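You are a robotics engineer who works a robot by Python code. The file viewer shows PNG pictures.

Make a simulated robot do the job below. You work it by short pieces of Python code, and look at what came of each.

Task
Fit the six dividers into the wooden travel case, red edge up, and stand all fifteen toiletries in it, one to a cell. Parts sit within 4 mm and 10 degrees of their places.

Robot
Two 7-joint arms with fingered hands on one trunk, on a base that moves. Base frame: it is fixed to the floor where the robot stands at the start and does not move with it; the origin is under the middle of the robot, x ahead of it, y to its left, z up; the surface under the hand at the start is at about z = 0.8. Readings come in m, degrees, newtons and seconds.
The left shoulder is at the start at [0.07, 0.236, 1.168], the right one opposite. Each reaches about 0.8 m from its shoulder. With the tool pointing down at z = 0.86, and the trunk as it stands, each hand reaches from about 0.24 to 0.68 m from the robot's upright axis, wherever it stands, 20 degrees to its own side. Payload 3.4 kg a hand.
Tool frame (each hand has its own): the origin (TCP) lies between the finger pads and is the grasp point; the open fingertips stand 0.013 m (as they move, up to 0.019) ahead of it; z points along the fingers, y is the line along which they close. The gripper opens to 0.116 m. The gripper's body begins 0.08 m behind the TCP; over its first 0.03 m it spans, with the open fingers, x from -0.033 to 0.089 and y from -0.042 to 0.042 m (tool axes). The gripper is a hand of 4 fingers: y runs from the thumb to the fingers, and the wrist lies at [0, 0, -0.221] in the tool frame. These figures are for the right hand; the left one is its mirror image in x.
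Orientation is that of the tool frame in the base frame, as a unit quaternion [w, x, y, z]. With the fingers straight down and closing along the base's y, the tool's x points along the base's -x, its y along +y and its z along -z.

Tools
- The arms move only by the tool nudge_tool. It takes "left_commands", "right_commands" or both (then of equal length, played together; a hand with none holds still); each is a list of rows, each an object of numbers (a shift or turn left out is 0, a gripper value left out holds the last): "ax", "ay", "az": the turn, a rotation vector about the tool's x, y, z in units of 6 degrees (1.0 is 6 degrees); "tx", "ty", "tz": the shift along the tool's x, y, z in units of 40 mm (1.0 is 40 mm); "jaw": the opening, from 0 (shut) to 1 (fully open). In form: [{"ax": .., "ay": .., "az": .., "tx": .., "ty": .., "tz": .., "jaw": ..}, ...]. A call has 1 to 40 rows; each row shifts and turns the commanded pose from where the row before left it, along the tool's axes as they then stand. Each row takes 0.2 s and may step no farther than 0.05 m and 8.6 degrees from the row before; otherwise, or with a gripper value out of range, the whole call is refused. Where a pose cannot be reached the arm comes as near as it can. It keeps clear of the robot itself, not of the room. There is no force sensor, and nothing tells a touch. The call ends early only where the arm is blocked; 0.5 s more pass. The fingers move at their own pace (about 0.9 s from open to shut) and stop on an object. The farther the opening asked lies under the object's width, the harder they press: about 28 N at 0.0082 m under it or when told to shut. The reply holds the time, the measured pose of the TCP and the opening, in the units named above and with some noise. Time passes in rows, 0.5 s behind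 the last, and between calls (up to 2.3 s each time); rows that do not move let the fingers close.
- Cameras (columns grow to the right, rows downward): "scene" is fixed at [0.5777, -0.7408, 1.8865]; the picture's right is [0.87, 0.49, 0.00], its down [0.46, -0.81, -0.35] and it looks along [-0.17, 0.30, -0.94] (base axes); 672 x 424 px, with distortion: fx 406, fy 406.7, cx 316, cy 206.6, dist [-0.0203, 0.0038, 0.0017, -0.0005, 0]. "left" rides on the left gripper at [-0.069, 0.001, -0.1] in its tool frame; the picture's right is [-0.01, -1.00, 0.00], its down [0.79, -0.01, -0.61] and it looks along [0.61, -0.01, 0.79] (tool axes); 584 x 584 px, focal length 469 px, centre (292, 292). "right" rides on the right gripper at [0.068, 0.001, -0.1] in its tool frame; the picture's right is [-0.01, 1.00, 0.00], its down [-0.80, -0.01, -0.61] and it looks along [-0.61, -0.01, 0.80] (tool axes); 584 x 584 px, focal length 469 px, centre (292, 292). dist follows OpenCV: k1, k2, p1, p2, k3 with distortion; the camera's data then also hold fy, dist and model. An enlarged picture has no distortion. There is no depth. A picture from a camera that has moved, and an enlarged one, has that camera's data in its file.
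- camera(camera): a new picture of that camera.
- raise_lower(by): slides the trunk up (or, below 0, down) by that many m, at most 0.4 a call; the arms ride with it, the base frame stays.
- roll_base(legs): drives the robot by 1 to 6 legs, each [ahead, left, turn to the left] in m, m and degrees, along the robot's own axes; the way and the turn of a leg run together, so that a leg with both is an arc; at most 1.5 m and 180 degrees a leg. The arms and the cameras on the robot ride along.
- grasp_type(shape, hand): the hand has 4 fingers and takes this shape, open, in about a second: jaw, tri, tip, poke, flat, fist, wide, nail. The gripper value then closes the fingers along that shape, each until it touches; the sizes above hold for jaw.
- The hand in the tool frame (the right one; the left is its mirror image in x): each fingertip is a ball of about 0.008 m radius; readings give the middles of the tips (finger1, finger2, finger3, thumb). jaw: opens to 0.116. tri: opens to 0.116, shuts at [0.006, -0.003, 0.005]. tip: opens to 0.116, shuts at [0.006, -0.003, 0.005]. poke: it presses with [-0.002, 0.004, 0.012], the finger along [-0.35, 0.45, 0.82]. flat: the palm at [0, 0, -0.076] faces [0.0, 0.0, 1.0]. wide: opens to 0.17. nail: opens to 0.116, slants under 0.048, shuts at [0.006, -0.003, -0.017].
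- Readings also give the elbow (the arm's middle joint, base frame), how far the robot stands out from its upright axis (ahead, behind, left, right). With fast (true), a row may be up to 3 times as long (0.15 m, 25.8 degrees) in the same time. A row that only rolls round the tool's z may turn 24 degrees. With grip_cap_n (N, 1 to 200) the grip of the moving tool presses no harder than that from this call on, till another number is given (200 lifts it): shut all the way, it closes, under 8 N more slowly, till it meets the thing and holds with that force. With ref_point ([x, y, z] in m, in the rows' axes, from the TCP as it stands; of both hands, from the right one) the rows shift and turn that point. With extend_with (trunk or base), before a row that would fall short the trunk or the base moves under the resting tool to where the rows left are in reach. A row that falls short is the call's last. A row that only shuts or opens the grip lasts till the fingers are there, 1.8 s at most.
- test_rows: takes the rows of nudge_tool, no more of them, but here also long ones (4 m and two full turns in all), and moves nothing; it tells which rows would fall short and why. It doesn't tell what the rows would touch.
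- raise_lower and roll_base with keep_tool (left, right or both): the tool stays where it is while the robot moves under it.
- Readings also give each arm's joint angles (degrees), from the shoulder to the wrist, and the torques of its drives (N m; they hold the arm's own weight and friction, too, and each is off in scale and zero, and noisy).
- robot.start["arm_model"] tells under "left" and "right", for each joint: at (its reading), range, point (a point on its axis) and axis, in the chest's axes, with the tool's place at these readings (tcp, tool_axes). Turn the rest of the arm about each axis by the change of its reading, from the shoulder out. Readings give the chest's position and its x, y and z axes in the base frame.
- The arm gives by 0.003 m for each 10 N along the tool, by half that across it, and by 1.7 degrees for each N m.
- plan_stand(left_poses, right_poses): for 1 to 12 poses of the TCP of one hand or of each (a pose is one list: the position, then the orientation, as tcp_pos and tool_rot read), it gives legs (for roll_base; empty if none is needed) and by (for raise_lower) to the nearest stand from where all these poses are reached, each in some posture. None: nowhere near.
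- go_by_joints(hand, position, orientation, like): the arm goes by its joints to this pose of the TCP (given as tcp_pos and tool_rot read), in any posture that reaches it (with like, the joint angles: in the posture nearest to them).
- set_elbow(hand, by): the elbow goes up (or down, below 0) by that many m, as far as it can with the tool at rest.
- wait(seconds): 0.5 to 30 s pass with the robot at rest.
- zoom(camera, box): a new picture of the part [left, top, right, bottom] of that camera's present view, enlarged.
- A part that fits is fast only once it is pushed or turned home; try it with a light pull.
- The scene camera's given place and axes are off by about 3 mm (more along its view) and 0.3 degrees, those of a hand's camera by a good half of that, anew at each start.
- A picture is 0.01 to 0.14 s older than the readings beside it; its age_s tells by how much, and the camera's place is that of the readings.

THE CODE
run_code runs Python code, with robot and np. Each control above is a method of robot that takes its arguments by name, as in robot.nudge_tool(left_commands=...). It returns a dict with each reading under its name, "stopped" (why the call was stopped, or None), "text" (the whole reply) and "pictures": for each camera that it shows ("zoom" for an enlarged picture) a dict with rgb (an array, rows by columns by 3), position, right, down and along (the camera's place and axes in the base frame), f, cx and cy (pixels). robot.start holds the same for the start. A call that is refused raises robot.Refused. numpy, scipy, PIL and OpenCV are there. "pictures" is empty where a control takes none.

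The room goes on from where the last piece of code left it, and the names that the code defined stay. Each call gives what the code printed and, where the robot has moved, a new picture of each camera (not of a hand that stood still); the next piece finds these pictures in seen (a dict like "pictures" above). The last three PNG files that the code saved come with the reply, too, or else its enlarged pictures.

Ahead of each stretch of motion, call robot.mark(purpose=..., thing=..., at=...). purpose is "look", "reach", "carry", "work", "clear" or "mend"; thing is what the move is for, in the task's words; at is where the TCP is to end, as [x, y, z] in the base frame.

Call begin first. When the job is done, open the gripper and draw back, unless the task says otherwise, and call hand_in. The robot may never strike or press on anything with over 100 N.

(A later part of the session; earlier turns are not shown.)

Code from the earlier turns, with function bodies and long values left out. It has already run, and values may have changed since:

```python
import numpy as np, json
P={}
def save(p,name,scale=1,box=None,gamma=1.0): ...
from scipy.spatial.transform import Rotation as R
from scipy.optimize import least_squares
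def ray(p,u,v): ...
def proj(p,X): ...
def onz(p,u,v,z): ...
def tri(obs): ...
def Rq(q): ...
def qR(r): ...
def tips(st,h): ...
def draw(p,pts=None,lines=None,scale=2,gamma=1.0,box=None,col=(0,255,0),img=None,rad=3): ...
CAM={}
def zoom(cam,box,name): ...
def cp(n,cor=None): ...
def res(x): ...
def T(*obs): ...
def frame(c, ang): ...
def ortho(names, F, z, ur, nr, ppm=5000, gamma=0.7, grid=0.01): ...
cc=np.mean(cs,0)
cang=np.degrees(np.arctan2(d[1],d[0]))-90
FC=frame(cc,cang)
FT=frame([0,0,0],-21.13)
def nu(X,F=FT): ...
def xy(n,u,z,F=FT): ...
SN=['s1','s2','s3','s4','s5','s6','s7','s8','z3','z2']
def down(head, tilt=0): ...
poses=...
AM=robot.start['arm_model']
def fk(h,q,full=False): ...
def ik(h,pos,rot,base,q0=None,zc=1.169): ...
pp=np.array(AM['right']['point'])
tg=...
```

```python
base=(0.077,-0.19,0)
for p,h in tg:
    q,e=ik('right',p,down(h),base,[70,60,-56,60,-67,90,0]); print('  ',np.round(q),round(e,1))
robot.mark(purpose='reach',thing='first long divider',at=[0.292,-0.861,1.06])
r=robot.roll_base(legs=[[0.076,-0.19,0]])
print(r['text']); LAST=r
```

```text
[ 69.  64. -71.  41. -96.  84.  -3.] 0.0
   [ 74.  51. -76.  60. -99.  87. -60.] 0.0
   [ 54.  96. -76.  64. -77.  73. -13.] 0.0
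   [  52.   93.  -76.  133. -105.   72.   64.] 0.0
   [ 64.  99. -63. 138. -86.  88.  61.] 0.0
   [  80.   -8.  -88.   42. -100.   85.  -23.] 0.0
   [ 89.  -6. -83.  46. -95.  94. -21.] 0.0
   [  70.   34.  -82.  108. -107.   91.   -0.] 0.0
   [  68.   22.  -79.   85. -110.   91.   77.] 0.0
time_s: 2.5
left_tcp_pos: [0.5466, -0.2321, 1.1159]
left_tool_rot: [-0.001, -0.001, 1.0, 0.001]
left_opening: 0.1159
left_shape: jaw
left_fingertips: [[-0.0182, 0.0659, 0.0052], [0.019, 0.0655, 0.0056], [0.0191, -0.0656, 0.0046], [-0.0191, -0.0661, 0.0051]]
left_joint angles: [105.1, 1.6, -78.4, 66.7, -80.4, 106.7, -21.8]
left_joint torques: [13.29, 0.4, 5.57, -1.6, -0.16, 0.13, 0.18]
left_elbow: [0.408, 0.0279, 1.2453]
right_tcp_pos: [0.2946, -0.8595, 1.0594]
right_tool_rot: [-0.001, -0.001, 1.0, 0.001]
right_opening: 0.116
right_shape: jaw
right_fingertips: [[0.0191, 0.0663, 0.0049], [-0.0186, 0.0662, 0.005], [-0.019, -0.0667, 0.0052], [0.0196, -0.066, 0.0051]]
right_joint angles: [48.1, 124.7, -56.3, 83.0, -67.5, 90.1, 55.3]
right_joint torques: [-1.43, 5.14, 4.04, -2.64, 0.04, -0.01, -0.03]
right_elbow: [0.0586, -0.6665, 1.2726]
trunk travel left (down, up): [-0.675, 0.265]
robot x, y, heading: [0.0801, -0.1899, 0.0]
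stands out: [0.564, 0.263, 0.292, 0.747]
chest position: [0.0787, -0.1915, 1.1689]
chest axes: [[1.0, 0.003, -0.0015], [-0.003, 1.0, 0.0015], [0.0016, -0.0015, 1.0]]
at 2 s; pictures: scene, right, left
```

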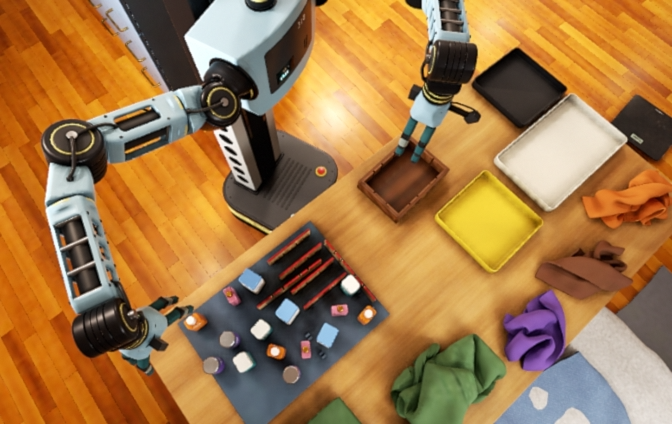

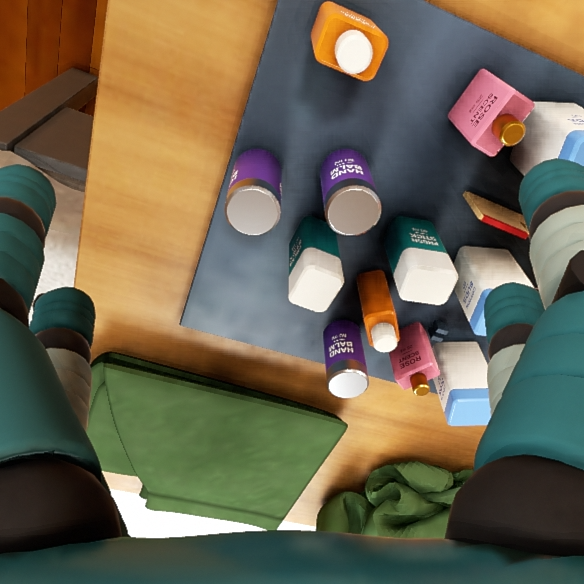

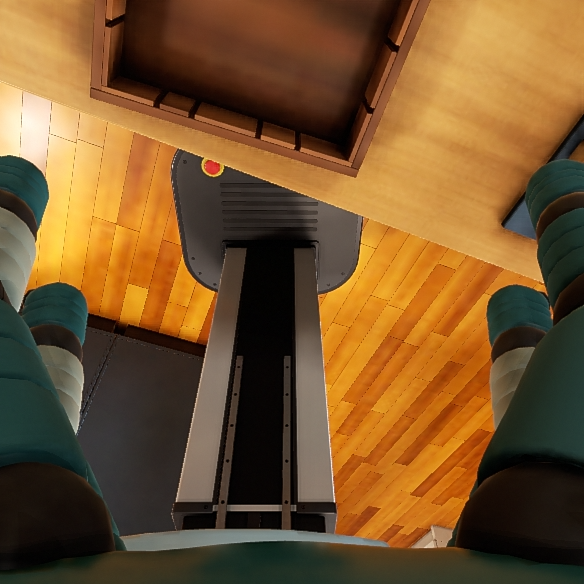

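```python
for i in range(4):
    r=robot.camera(camera='right'); p=r['pictures']['right']; print(p['position'],p['along'],p['right'],r.get('right_tcp_pos'),r.get('time_s'))
print(r['text'], r.keys())
def keep(p,name,cam): P[name]=p; CAM[name]=cam
keep(seen['right'],'right1','right'); keep(seen['left'],'left1','left')
print(seen['right']['position'],seen['right']['along'])
zoom('left',[70,0,440,200],'l1c'); zoom('right',[210,0,540,330],'r1a'); zoom('right',[260,170,540,450],'r1b')
print(P['r1a']['position'],P['r1a']['along'])
save(P['l1c'],'a',2,gamma=0.7);save(P['r1a'],'b',2);save(P['r1b'],'c',2)
```

```text
[ 0.2256 -0.8582  1.1606] [ 0.6054 -0.0038 -0.7959] [0.0074 1.     0.0009] None None
[ 0.2256 -0.8582  1.1606] [ 0.6054 -0.0038 -0.7959] [0.0074 1.     0.0009] None None
[ 0.2256 -0.8582  1.1606] [ 0.6054 -0.0038 -0.7959] [0.0074 1.     0.0009] None None
[ 0.2256 -0.8582  1.1606] [ 0.6054 -0.0038 -0.7959] [0.0074 1.     0.0009] None None
taken dict_keys(['stopped', 'text', 'taken', 'pictures'])
[ 0.2256 -0.8582  1.1606] [ 0.6054 -0.0038 -0.7959]
l1c (584, 584, 3) 740.6 350.4 460.9
r1a (584, 584, 3) 830.4 145.1 516.8
r1b (584, 584, 3) 978.7 66.7 254.5
[ 0.2256 -0.8582  1.1606] [ 0.6054 -0.0038 -0.7959]
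at 2 s; pictures: a.png, b.png, c.png
```

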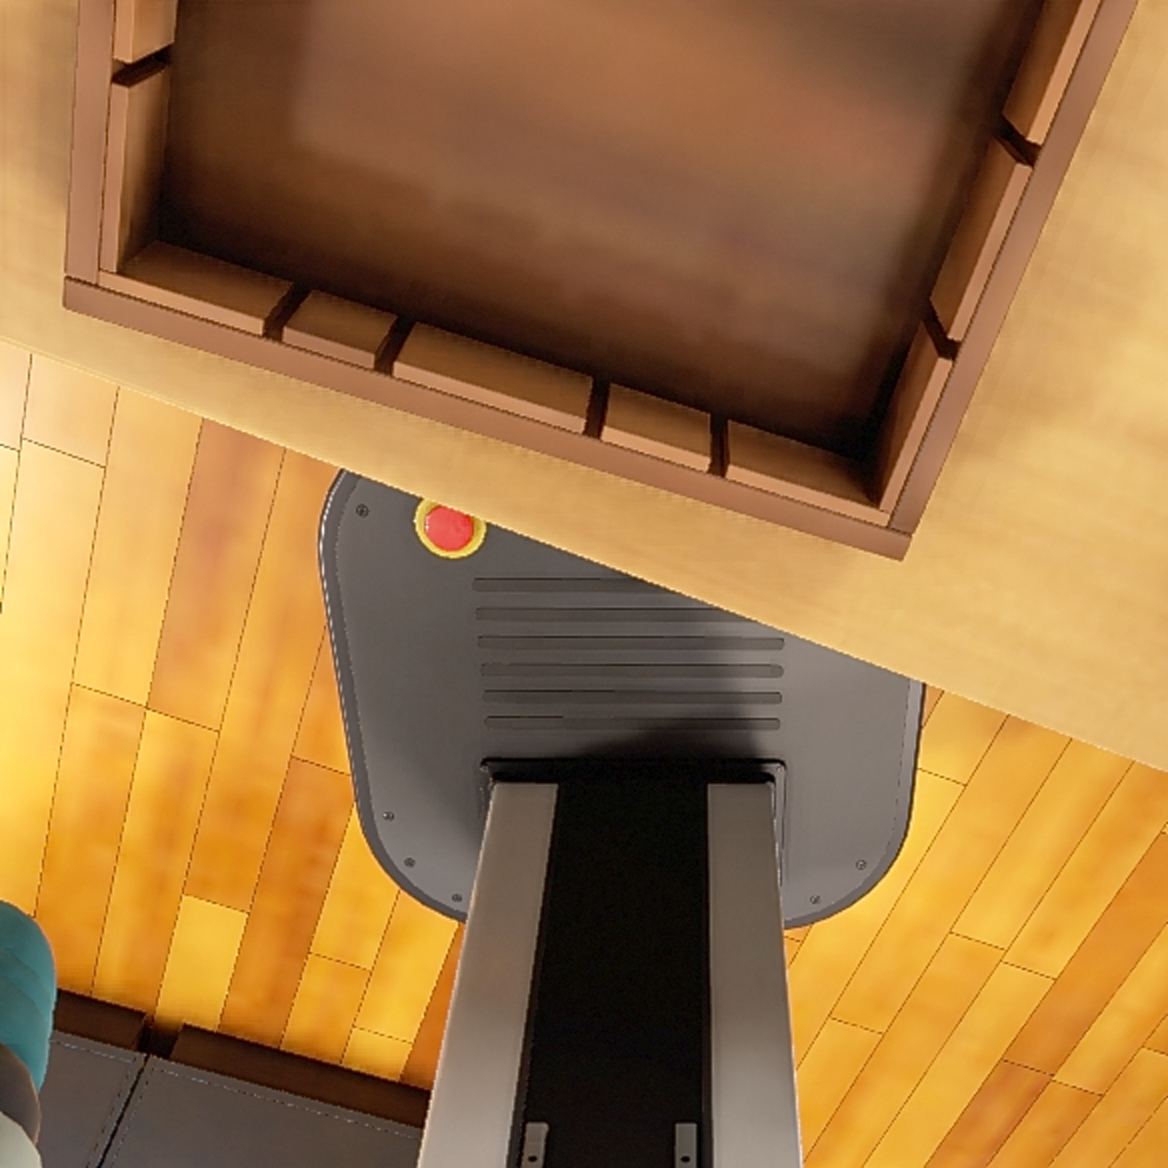

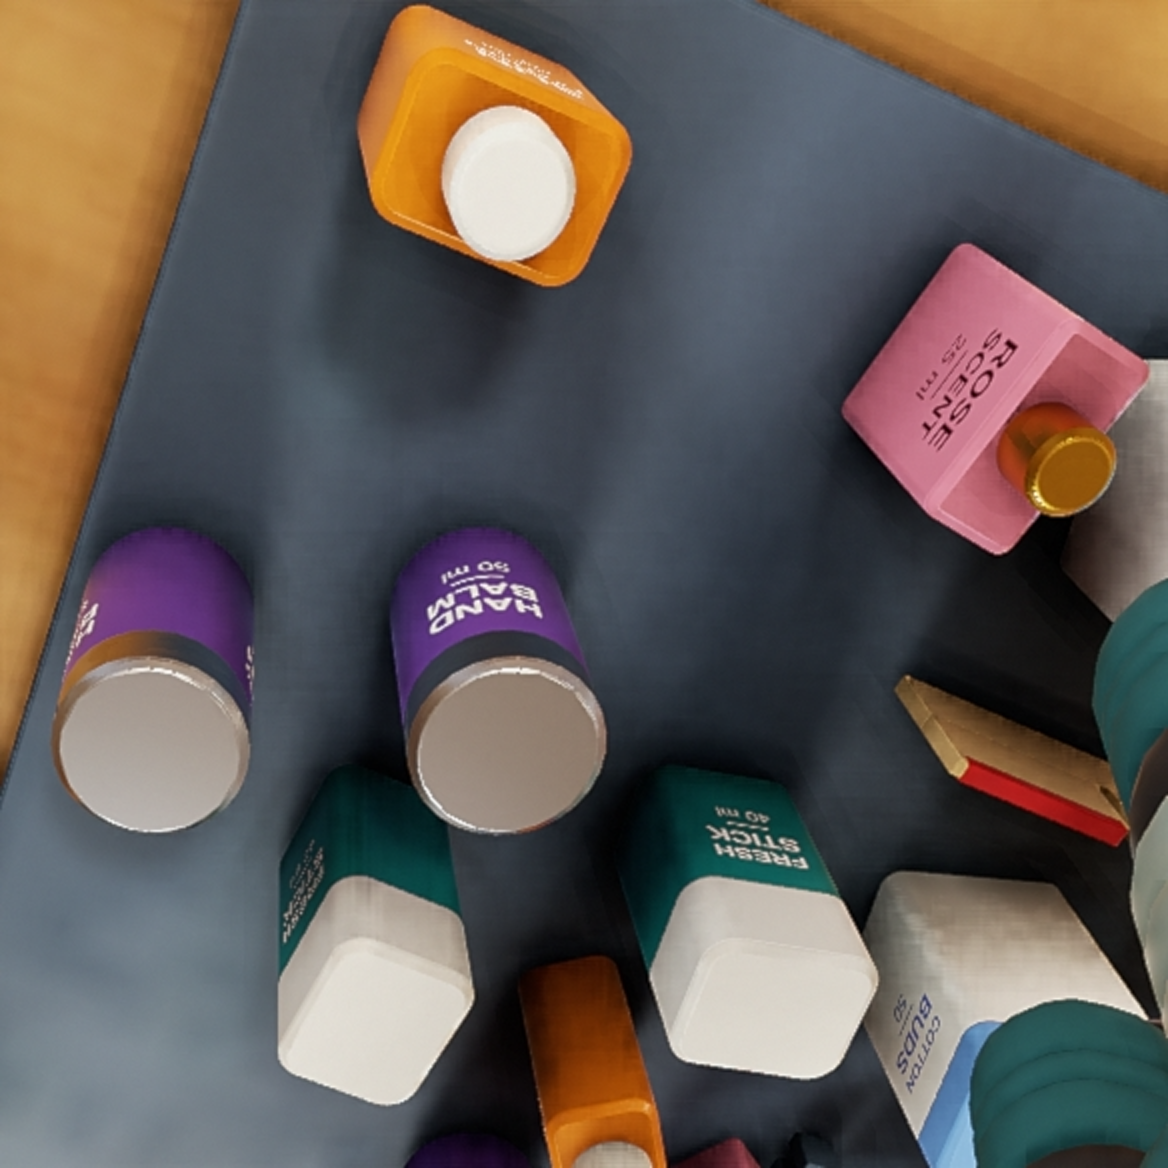

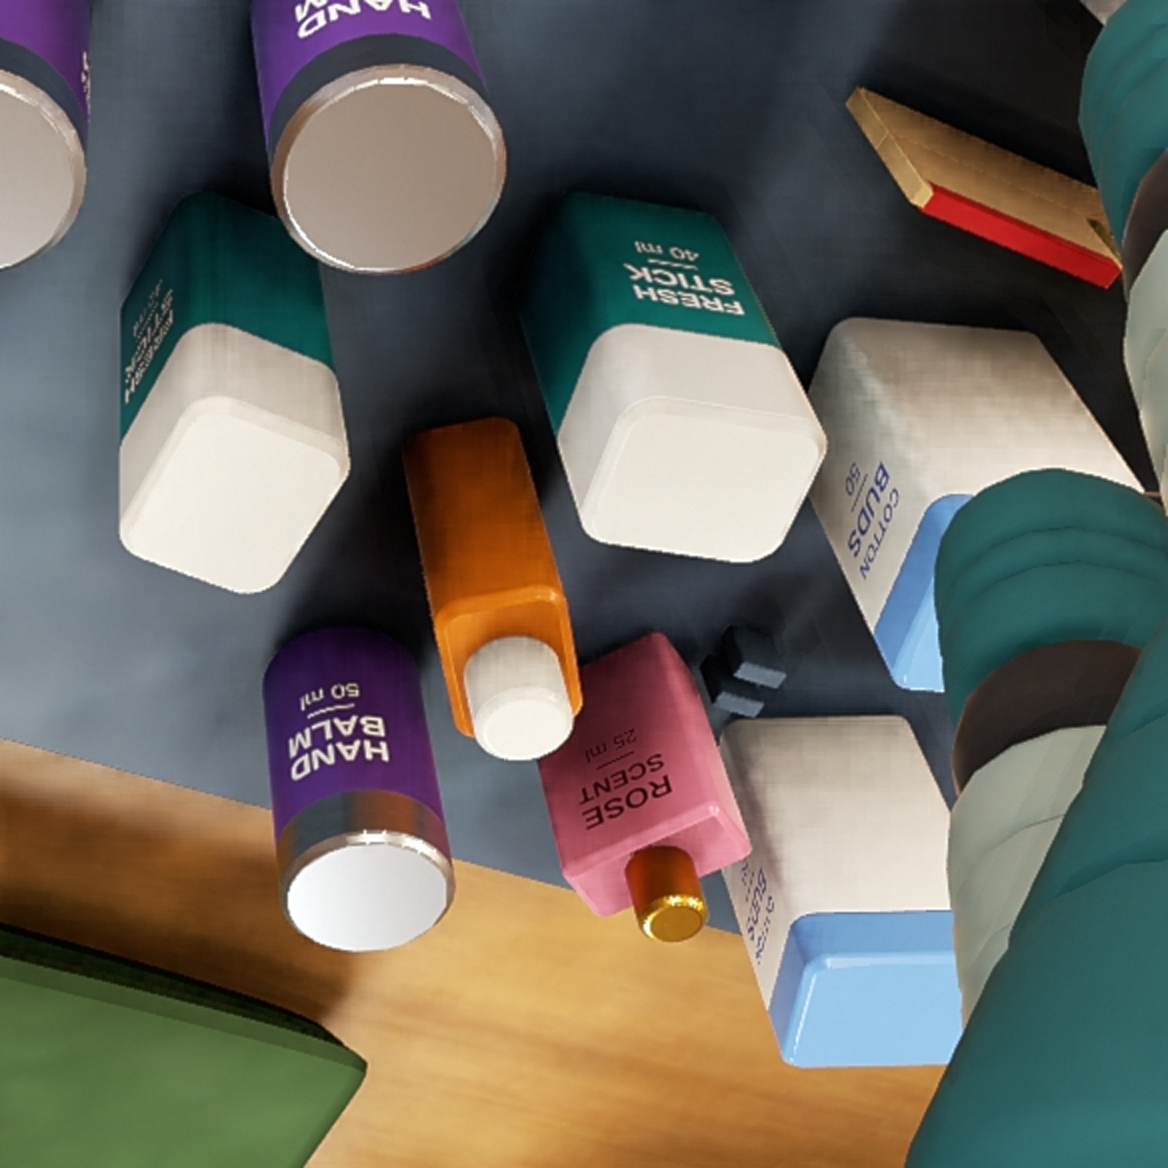

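```python
print(P['left1']['position']-P['left0']['position'],P['left1']['along'],P['left1']['right'])
print(P['right1']['position']-P['right0']['position'])
zoom('right',[450,170,540,260],'r1c')
zoom('left',[90,60,220,150],'l1d')
save(P['r1c'],'a',2);save(P['l1d'],'b',2,gamma=0.7)
```

```text
[ 0.0779 -0.1872  0.0003] [-0.6084 -0.0065 -0.7937] [ 0.0144 -0.9999 -0.0029]
[ 0.0767 -0.1875  0.0008]
r1c (584, 584, 3) 3044.8 -1025.2 791.6
l1d (584, 584, 3) 2107.9 907.4 1132.1
at 2 s; pictures: a.png, b.png
```

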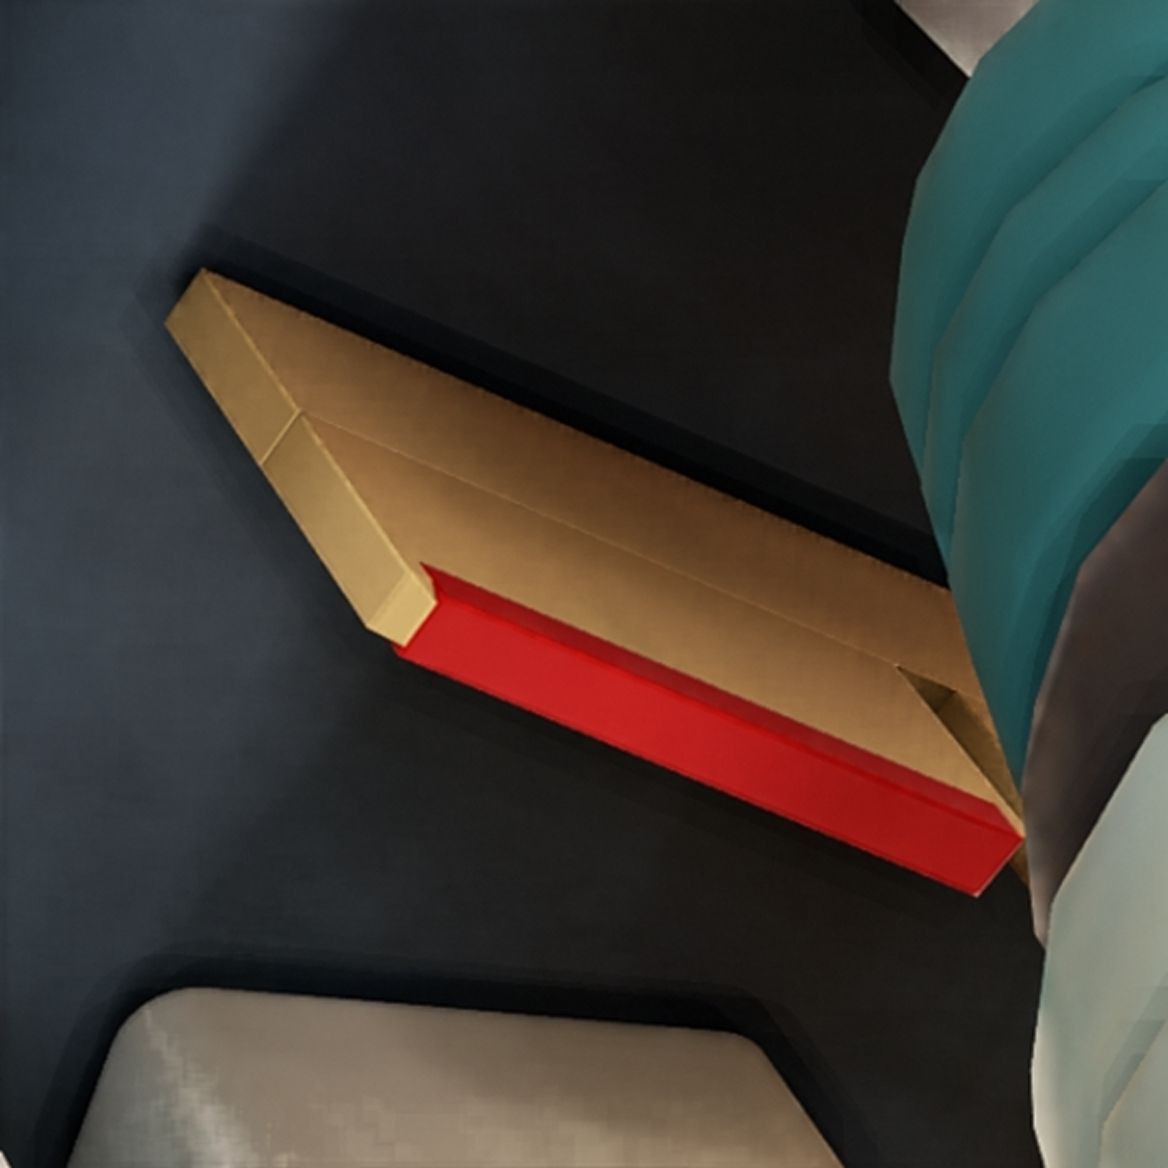

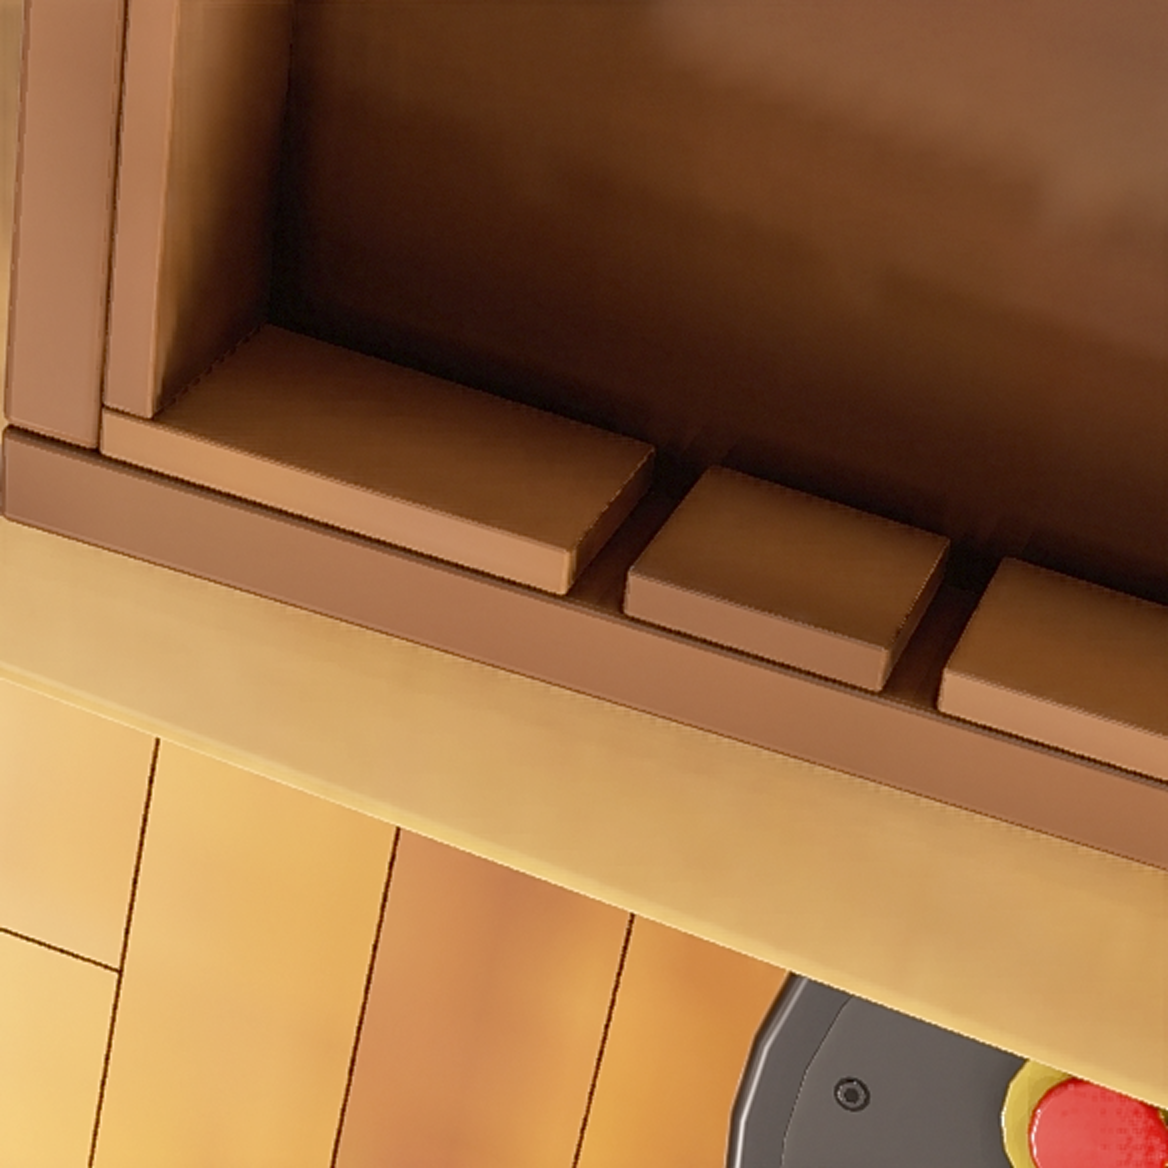

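```python
from scipy.spatial.transform import Slerp
import scipy.ndimage as ndi
MOUNT={}
for h,n in(('right','right0'),('left','left0')):
    pass
class Arm:
    def __init__(s,h,rd):
        s.h=h; s.p=np.array(rd[h+'_tcp_pos'],float); s.r=Rq(rd[h+'_tool_rot']); s.jaw=1.0; s.log=[]
ARM={h:Arm(h,LAST) for h in('left','right')}
ARM['right'].p=np.array([0.2937,-0.8592,1.0600]); ARM['right'].r=down(180.0)
ARM['left'].p=np.array([0.5470,-0.2320,1.1155]); ARM['left'].r=down(180.0)
def rounded(pts,rad):
    pts=[np.array(p,float) for p in pts]; out=[pts[0]]
    rads=rad if hasattr(rad,'__len__') else [rad]*(len(pts)-2)
    for i in range(1,len(pts)-1):
        a,b,c=pts[i-1],pts[i],pts[i+1]; la=np.linalg.norm(a-b); lc=np.linalg.norm(c-b)
        ra,rc=rads[i-1] if hasattr(rads[i-1],'__len__') else (rads[i-1],rads[i-1])
        ra=min(ra,la*(0.999 if i==1 else 0.5)); rc=min(rc,lc*(0.999 if i==len(pts)-2 else 0.5))
        A=b+(a-b)/la*ra; C=b+(c-b)/lc*rc
        for t in np.linspace(0,1,15): out.append((1-t)**2*A+2*t*(1-t)*b+t*t*C)
    out.append(pts[-1]); return np.array(out)
def sm(t): t=np.clip(t,0,1); return t*t*(3-2*t)
def prof(N,a=0.3,b=0.35):
    t=(np.arange(N)+.5)/N; v=np.minimum(1,np.minimum(t/a,(1-t)/b)); v=np.maximum(v,0.0)+0.02; return np.cumsum(v)/v.sum()
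def path(h,pts,rot=None,jaw=None,rad=0.05,vmax=0.045,N=None,rwin=(0,1),jwin=(0,1),yaw=None,wmax=None,a=0.3,b=0.35,start=None):
    # poses along a rounded polyline; yaw: signed turn about the vertical (deg) to take the long or short way
    A=ARM[h]; p0,r0,j0=(A.p,A.r,A.jaw) if start is None else start
    rot=r0 if rot is None else rot; jaw=j0 if jaw is None else jaw
    c=rounded([p0]+list(pts),rad); s=np.r_[0,np.cumsum(np.linalg.norm(np.diff(c,axis=0),axis=1))]; L=s[-1]
    if yaw is None:
        x0=r0.apply([1,0,0]);x1=rot.apply([1,0,0]); yaw=(np.degrees(np.arctan2(x1[1],x1[0])-np.arctan2(x0[1],x0[0]))+180)%360-180
    rest=(r0.inv()*R.from_euler('z',-yaw,degrees=True)*rot).as_rotvec()
    def gen(N):
        f=prof(N,a,b); out=[]
        for x in f:
            p=np.array([np.interp(x*L,s,c[:,k]) for k in range(3)])
            w=np.clip((x-rwin[0])/(rwin[1]-rwin[0]),0,1); 
            if rwin!=(0,1): w=0.5*w+0.5*sm(w)
            r=R.from_euler('z',yaw*w,degrees=True)*r0*R.from_rotvec(rest*w)
            out.append((p,r,j0+(jaw-j0)*np.clip((x-jwin[0])/(jwin[1]-jwin[0]),0,1)))
        return out
    if N is not None: return gen(N)
    for N in range(1,60):
        o=gen(N); pp=[p0]+[x[0] for x in o]; rr=[r0]+[x[1] for x in o]
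        if max(np.linalg.norm(pp[i+1]-pp[i]) for i in range(N))<=vmax and max(np.degrees((rr[i].inv()*rr[i+1]).magnitude()) for i in range(N))<=(wmax or 8.4): return o
def rows_of(h,poses):
    A=ARM[h]; p,r=A.p,A.r; rows=[]
    for q,s,j in poses:
        t=r.inv().apply(q-p)/0.04; a=np.degrees((r.inv()*s).as_rotvec())/6
        rows.append(dict(tx=float(t[0]),ty=float(t[1]),tz=float(t[2]),ax=float(a[0]),ay=float(a[1]),az=float(a[2]),jaw=float(np.clip(j,0,1)))); p,r=q,s
    return rows
def err(h,rd):
    A=ARM[h]; dp=np.array(rd[h+'_tcp_pos'])-A.p; dr=(Rq(rd[h+'_tool_rot'])*A.r.inv()).as_rotvec()
    return dp*1000,np.degrees(dr)
def run(right=None,left=None,test=False,**kw):
    global LAST
    args={}
    if right is not None: args['right_commands']=rows_of('right',right)
    if left is not None: args['left_commands']=rows_of('left',left)
    if test:
        t=robot.test_rows(**args); print(t['text']); return t
    rd=robot.nudge_tool(**args,**kw); LAST=rd
    for h,ps in(('right',right),('left',left)):
        if ps is None: continue
        A=ARM[h]; A.p,A.r,A.jaw=ps[-1][0].copy(),ps[-1][1],ps[-1][2]
        dp,dr=err(h,rd); A.log.append((A.p.copy(),A.r,dp,dr,rd[h+'_joint angles']))
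        print(h,'rows',len(ps),'t',rd['time_s'],'cmd',A.p,'err mm',np.round(dp,1),'deg',np.round(dr,2),'open',rd[h+'_opening'],'q',rd[h+'_joint angles'],'tau',rd[h+'_joint torques'])
    if rd['stopped']: print('STOPPED',rd['stopped']); print(rd['text'])
    return rd
# L1 line from the rectified picture
L1a=xy(0.6320,-0.3295,0.8525);L1b=xy(0.6250,-0.5283,0.8525)
d1=(L1b-L1a)/np.linalg.norm(L1b-L1a); h1=np.degrees(np.arctan2(d1[1],d1[0]))%360
g1=L1a+d1*(0.4700-0.3295); print(g1,h1)
hov=np.r_[g1[:2],0.925]
pr=path('right',[np.r_[g1[:2]+0.03*d1[:2],1.0],hov],down(h1),jaw=0.012/0.116,rad=0.06,N=13,rwin=(0,0.9),jwin=(0,0.8))
pl=path('left',[xy(0,0.24,0.975,FC)],down(270+cang,15),N=13)
run(pr,pl,test=True)
```

```text
[ 0.4155 -0.6644  0.8525] 246.85337612537688
every row is in reach
left fingertips at the last pose, as now bent (base frame): [[0.565, 0.059, 0.966], [0.554, 0.023, 0.976], [0.681, -0.014, 0.976], [0.691, 0.021, 0.966]]
right fingertips at the last pose, as now bent (base frame): [[0.347, -0.656, 0.921], [0.361, -0.621, 0.921], [0.483, -0.672, 0.92], [0.468, -0.707, 0.92]]
at 2 s; pictures: scene
```

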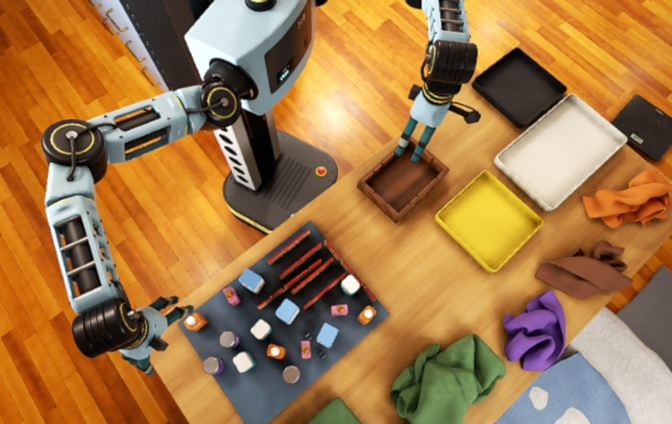

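```python
robot.mark(purpose='reach',thing='first long divider',at=[float(a) for a in hov])
print([round(6*np.linalg.norm([r['ax'],r['ay'],r['az']]),1) for r in rows_of('right',pr)],[round(6*np.linalg.norm([r['ax'],r['ay'],r['az']]),1) for r in rows_of('left',pl)])
try:
    rd=run(pr,pl)
except robot.Refused as e:
    print('refused',e)
    pr=path('right',[np.r_[g1[:2]+0.03*d1[:2],1.0],hov],down(h1),jaw=0.012/0.116,rad=0.06,N=14,jwin=(0,0.8))
    pl=path('left',[xy(0,0.24,0.975,FC)],down(270+cang,15),N=14)
    rd=run(pr,pl)
print(rd['text'])
```

```text
[np.float64(0.6), np.float64(2.1), np.float64(4.3), np.float64(7.4), np.float64(9.6), np.float64(10.4), np.float64(10.3), np.float64(9.4), np.float64(7.7), np.float64(4.4), np.float64(0.6), np.float64(0.0), np.float64(0.0)] [np.float64(1.2), np.float64(3.3), np.float64(5.5), np.float64(7.6), np.float64(8.4), np.float64(8.4), np.float64(8.4), np.float64(8.4), np.float64(8.3), np.float64(6.5), np.float64(4.7), np.float64(2.9), np.float64(1.1)]
refused row 5 steps farther than a row can; nothing moved
right rows 14 t 6.5 cmd [ 0.4155 -0.6644  0.925 ] err mm [ 0.6 -1.   0.9] deg [ 0.13  0.22 -0.01] open 0.0127 q [44.2, 107.2, -56.3, 115.1, -83.1, 75.2, 34.2] tau [4.96, 5.03, 4.5, -0.79, 0.13, -0.03, 0.02]
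left rows 14 t 6.5 cmd [0.6258 0.0227 0.975 ] err mm [-2.   1.7  0.5] deg [0.07 0.1  0.25] open 0.1159 q [89.7, 43.3, -85.7, 75.4, -76.9, 89.9, 15.6] tau [14.41, -0.09, 6.05, -0.58, 0.08, 0.19, 0.22]
time_s: 6.5
left_tcp_pos: [0.6238, 0.0244, 0.9755]
left_tool_rot: [-0.105, -0.593, 0.795, -0.077]
left_opening: 0.1159
left_shape: jaw
left_fingertips: [[-0.0182, 0.0659, 0.0052], [0.019, 0.0655, 0.0056], [0.0191, -0.0656, 0.0046], [-0.0191, -0.0661, 0.0051]]
left_joint angles: [89.7, 43.3, -85.7, 75.4, -76.9, 89.9, 15.6]
left_joint torques: [14.41, -0.09, 6.05, -0.58, 0.08, 0.19, 0.22]
left_elbow: [0.3672, 0.2138, 1.1703]
right_tcp_pos: [0.4161, -0.6654, 0.9259]
right_tool_rot: [-0.001, -0.551, 0.835, 0.002]
right_opening: 0.0127
right_shape: jaw
right_fingertips: [[0.0189, 0.0142, 0.0049], [-0.0196, 0.0143, 0.0046], [-0.0188, -0.0147, 0.0051], [0.0192, -0.0146, 0.0045]]
right_joint angles: [44.2, 107.2, -56.3, 115.1, -83.1, 75.2, 34.2]
right_joint torques: [4.96, 5.03, 4.5, -0.79, 0.13, -0.03, 0.02]
right_elbow: [0.12, -0.6931, 1.223]
left joints allow a turn about the tool's z of: [180.0, -160.0]
right joints allow a turn about the tool's z of: [140.0, -200.0]
trunk travel left (down, up): [-0.675, 0.265]
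robot x, y, heading: [0.0801, -0.1899, 0.0]
stands out: [0.626, 0.263, 0.468, 0.569]
chest position: [0.0804, -0.19, 1.1699]
chest axes: [[1.0, 0.0031, -0.0022], [-0.0031, 1.0, 0.0007], [0.0022, -0.0007, 1.0]]
at 6 s; pictures: scene, right, left
```

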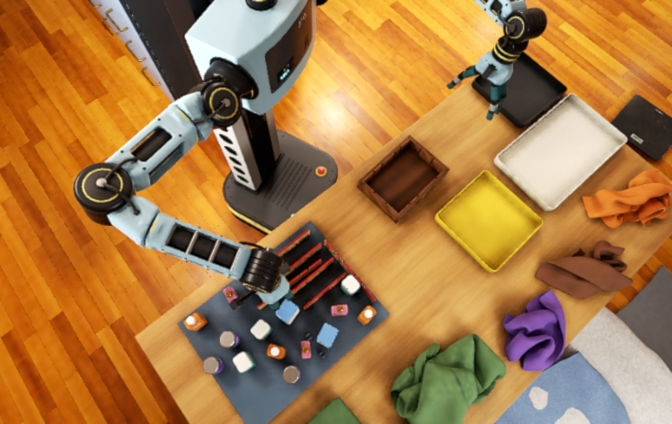

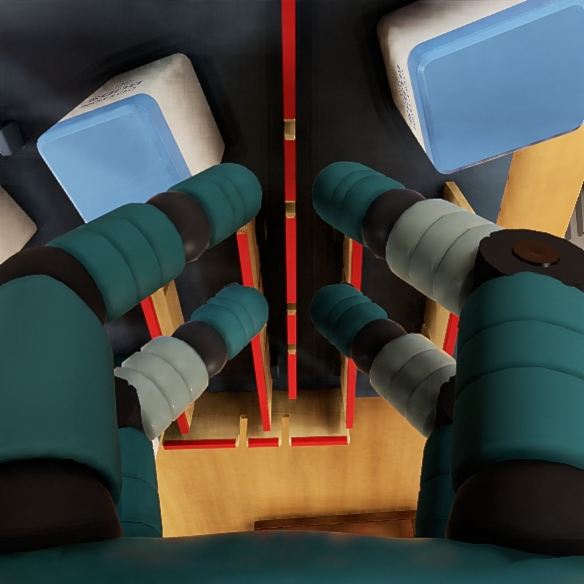

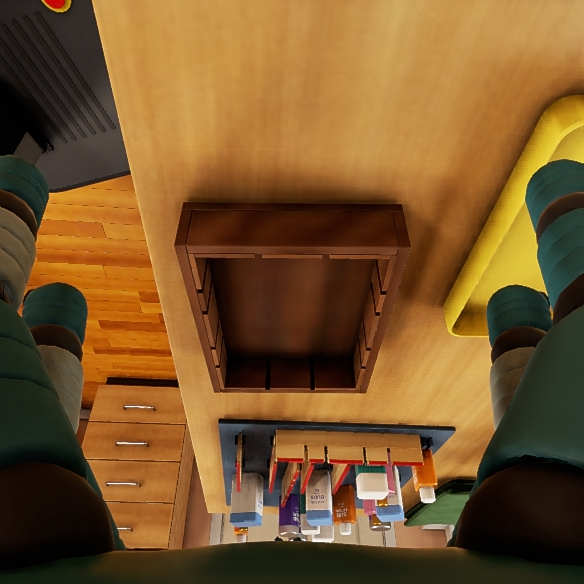

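```python
keep(seen['right'],'right2','right'); keep(seen['left'],'left2','left'); keep(rd['pictures']['right'],'right2b','right')
print(P['right2']['position'],P['right2b']['position'],P['right2']['along'],P['right2b']['along'])
TC={'position':np.array([0.068,0.001,-0.1]),'right':None}
def toolcam(n,rd,h='right'):
    p=P[n]; Rt=Rq(rd[h+'_tool_rot']).inv()
    return Rt.apply(p['position']-np.array(rd[h+'_tcp_pos'])),Rt.apply(p['right']),Rt.apply(p['down']),Rt.apply(p['along'])
print(toolcam('right0',robot.start)); print(toolcam('right2b',rd)); print(toolcam('left0',robot.start,'left'))
zoom('right',[292,130,584,422],'f1'); zoom('right',[0,130,292,422],'f2'); zoom('right',[190,150,390,350],'f3')
save(P['f1'],'a',2,gamma=0.7);save(P['f2'],'b',2,gamma=0.7);save(P['f3'],'c',2,gamma=0.7)
```

```text
Traceback (most recent call last):
  File "code18", line 2, in <module>
    keep(seen['right'],'right2','right'); keep(seen['left'],'left2','left'); keep(rd['pictures']['right'],'right2b','right')
                                                                                  ~~~~~~~~~~~~~~^^^^^^^^^
KeyError: 'right'
at 6 s; pictures: none, as the robot has not moved
```

```python
print(rd['pictures'].keys())
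def toolcam(n,rd,h='right'):
    p=P[n]; Rt=Rq(rd[h+'_tool_rot']).inv()
    return Rt.apply(p['position']-np.array(rd[h+'_tcp_pos'])),Rt.apply(p['right']),Rt.apply(p['down']),Rt.apply(p['along'])
print(toolcam('right0',robot.start)); print(toolcam('right2',rd)); print(toolcam('left0',robot.start,'left'));print(toolcam('left2',rd,'left'))
zoom('right',[292,130,584,422],'f1'); zoom('right',[0,130,292,422],'f2'); zoom('right',[190,150,390,350],'f3')
print(P['f1']['position'],P['right2']['position'])
save(P['f1'],'a',2,gamma=0.7);save(P['f2'],'b',2,gamma=0.7);save(P['f3'],'c',2,gamma=0.7)
```

```text
dict_keys([])
(array([ 0.0665,  0.0007, -0.0999]), array([-0.0084,  1.    , -0.0005]), array([-0.7946, -0.0071, -0.6071]), array([-0.607 , -0.0048,  0.7946]))
(array([ 0.0685,  0.0018, -0.1005]), array([-0.0067,  0.9999,  0.    ]), array([-0.7947, -0.0052, -0.6069]), array([-0.6069, -0.0041,  0.7948]))
(array([-0.0681,  0.0008, -0.1004]), array([-0.0092, -1.    , -0.0009]), array([ 0.7947, -0.0068, -0.6069]), array([ 0.6069, -0.0063,  0.7947]))
(array([-0.0678,  0.0013, -0.1007]), array([-0.0084, -1.    , -0.001 ]), array([ 0.7949, -0.0061, -0.6067]), array([ 0.6066, -0.0058,  0.7949]))
f1 (584, 584, 3) 938.5 0.0 324.0
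f2 (584, 584, 3) 938.5 584.0 324.0
f3 (584, 584, 3) 1370.2 297.8 414.6
[ 0.3879 -0.7279  1.0264] [ 0.3879 -0.7279  1.0264]
at 6 s; pictures: a.png, b.png, c.png
```

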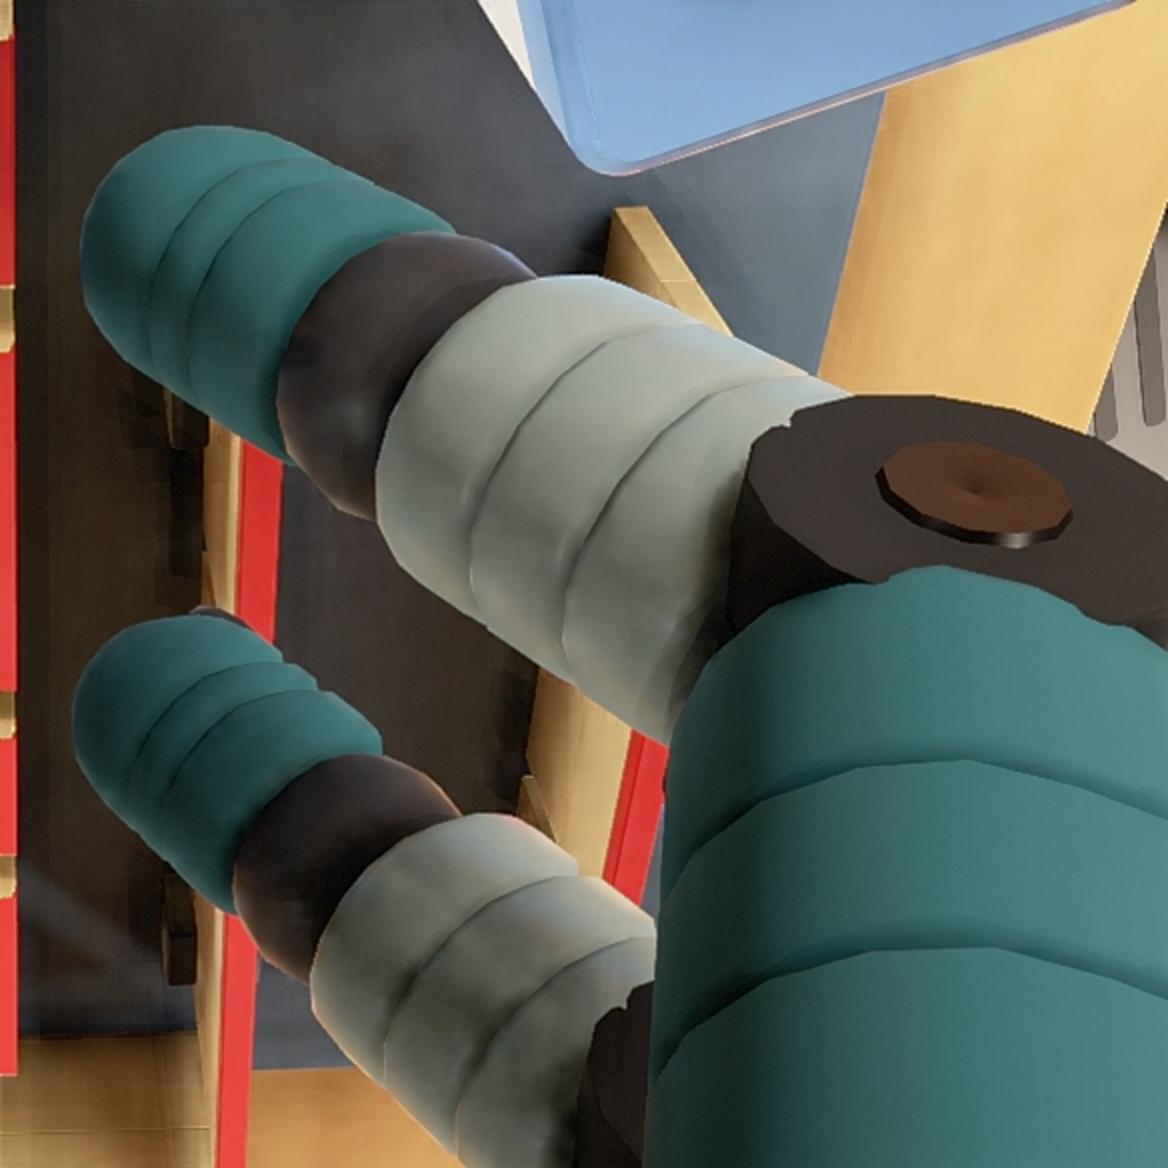

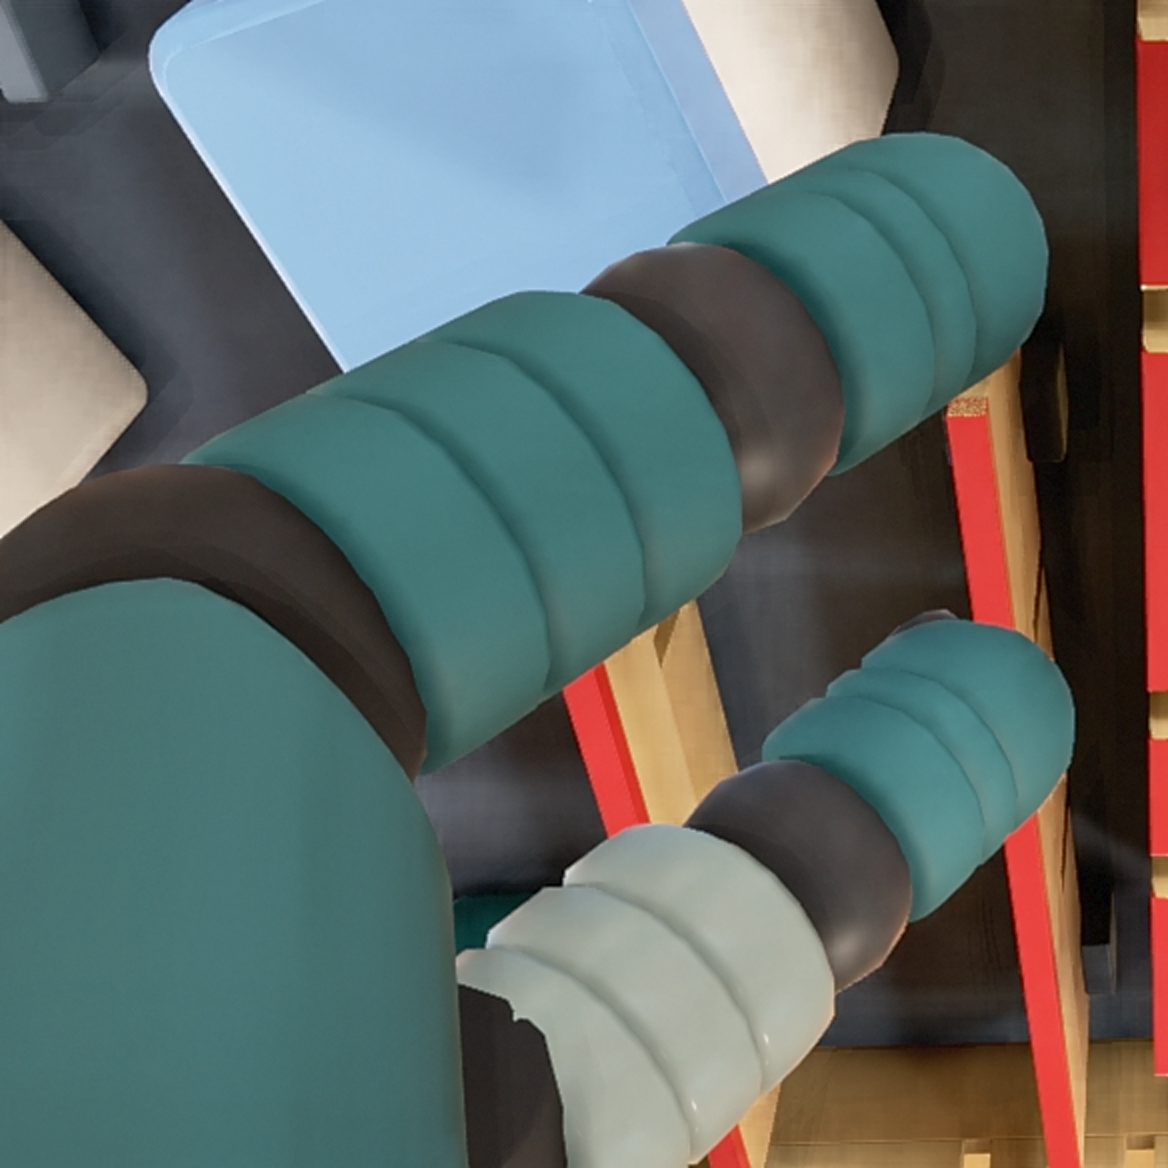

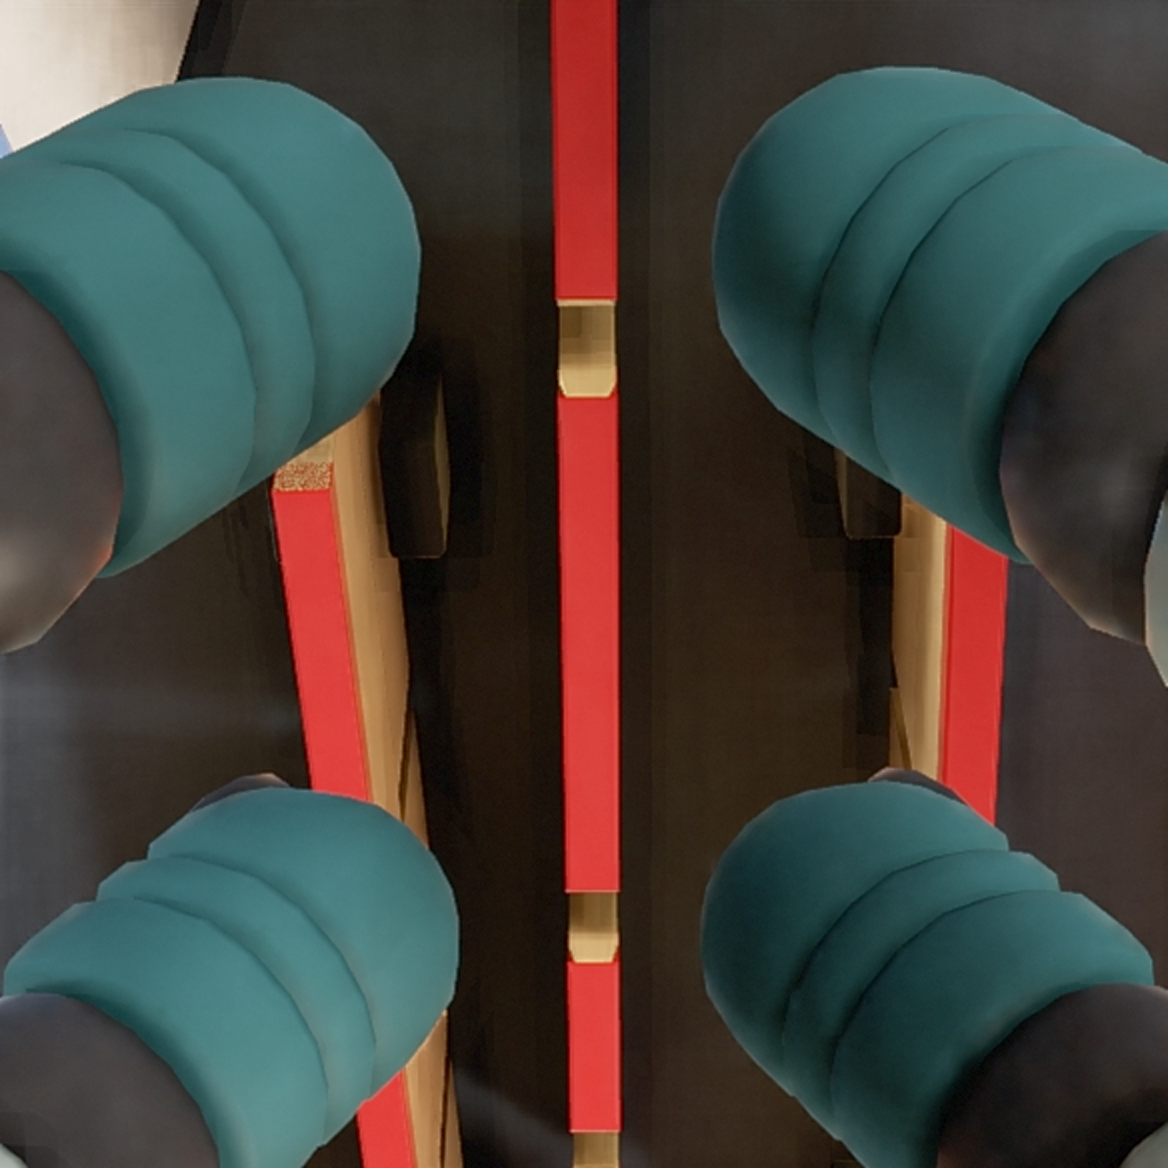

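```python
def tcam(n):
    p=dict(P[n]); p['position']=np.array([0.068,0.001,-0.1]); p['right']=np.array([-0.0078,1,-0.0003]);p['down']=np.array([-0.7946,-0.0063,-0.607]);p['along']=np.array([-0.607,-0.0045,0.7947]); return p
def onx(n,u,v,x,s=2):
    o,d=ray(tcam(n),u/s,v/s); t=(x-o[0])/d[0]; return o+d*t,t
for nm,a in {'tipR near':('f3',895,255,0.019),'tipL near':('f3',238,262,0.019),'tipR far':('f3',858,940,-0.019),'tipL far':('f3',302,945,-0.019),
 'DIP R':('f1',423,377,0.019),'DIP L':('f2',700,388,0.019),'DIP R far':('f1',355,872,-0.019),'DIP L far':('f2',792,878,-0.019),'PIP hub':('f1',975,487,0.0305),'PIP L':('f2',180,700,0.019)}.items():
    X,t=onx(*a); print(nm,X*1000,'mm/px',1000*t/P[a[0]]['f']/2)
print(proj(tcam('f3'),[[0.019,0.0144,0.005],[0.019,-0.0144,0.005],[-0.019,0.0144,0.005],[-0.019,-0.0144,0.005]])*2)
```

```text
tipR near [19.     12.7764  2.3449] mm/px 0.04162882459116262
tipL near [ 19.     -13.8368   2.1438] mm/px 0.04169326261837284
tipR far [-19.      13.3724   4.71  ] mm/px 0.04988238920261351
tipL far [-19.     -14.2181   4.5894] mm/px 0.049953439966854744
DIP R [ 19.      22.9958 -12.4933] mm/px 0.05470184811637446
DIP L [ 19.     -24.0412 -13.0001] mm/px 0.05484389349408479
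DIP R far [-19.      23.7463 -10.6618] mm/px 0.06753248663278567
DIP L far [-19.     -24.4501 -10.8242] mm/px 0.06774505994334899
PIP hub [ 30.5     36.6068 -41.5211] mm/px 0.04158936820264161
PIP L [ 19.     -40.6402 -38.9925] mm/px 0.04722359627325702
[[928.7007 226.4027]
 [231.4588 231.4827]
 [878.2496 936.0612]
 [299.0308 939.607 ]]
at 6 s; pictures: none, as the robot has not moved
```

```python
robot.mark(purpose='reach',thing='first long divider',at=[float(a) for a in hov])
rd=robot.grasp_type(shape='tip',hand='right'); LAST=rd; ARM['right'].jaw=1.0
print(rd['text']); print(err('right',rd),err('left',rd))
```

```text
time_s: 7.4
left_tcp_pos: [0.6235, 0.0241, 0.9751]
left_tool_rot: [-0.105, -0.593, 0.795, -0.077]
left_opening: 0.1159
left_shape: jaw
left_fingertips: [[-0.0182, 0.0659, 0.0052], [0.019, 0.0655, 0.0056], [0.0191, -0.0656, 0.0046], [-0.0191, -0.0661, 0.0051]]
left_joint angles: [89.6, 43.4, -85.7, 75.5, -76.9, 89.8, 15.7]
left_joint torques: [13.79, -0.96, 6.65, -0.5, 0.08, 0.13, 0.25]
left_elbow: [0.3672, 0.2138, 1.1703]
right_tcp_pos: [0.4161, -0.6654, 0.9259]
right_tool_rot: [-0.001, -0.551, 0.835, 0.002]
right_opening: 0.1152
right_shape: tip
right_fingertips: [[0.0192, 0.0641, 0.0058], [-0.0194, 0.0636, 0.0061], [-0.0193, -0.0638, 0.0057], [0.0187, -0.0648, 0.005]]
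right_joint angles: [44.2, 107.2, -56.3, 115.1, -83.1, 75.2, 34.2]
right_joint torques: [4.24, 4.81, 4.45, -0.91, 0.08, -0.11, 0.03]
right_elbow: [0.12, -0.6931, 1.223]
trunk travel left (down, up): [-0.675, 0.265]
robot x, y, heading: [0.0801, -0.1899, 0.0]
stands out: [0.626, 0.263, 0.468, 0.569]
chest position: [0.0805, -0.19, 1.1699]
chest axes: [[1.0, 0.003, -0.0023], [-0.003, 1.0, 0.0008], [0.0023, -0.0007, 1.0]]
(array([ 0.601 , -1.0373,  0.9   ]), array([ 0.1281,  0.2218, -0.0133])) (array([-2.2679,  1.442 ,  0.1   ]), array([0.0748, 0.1031, 0.2487]))
at 7 s; pictures: scene, right
```

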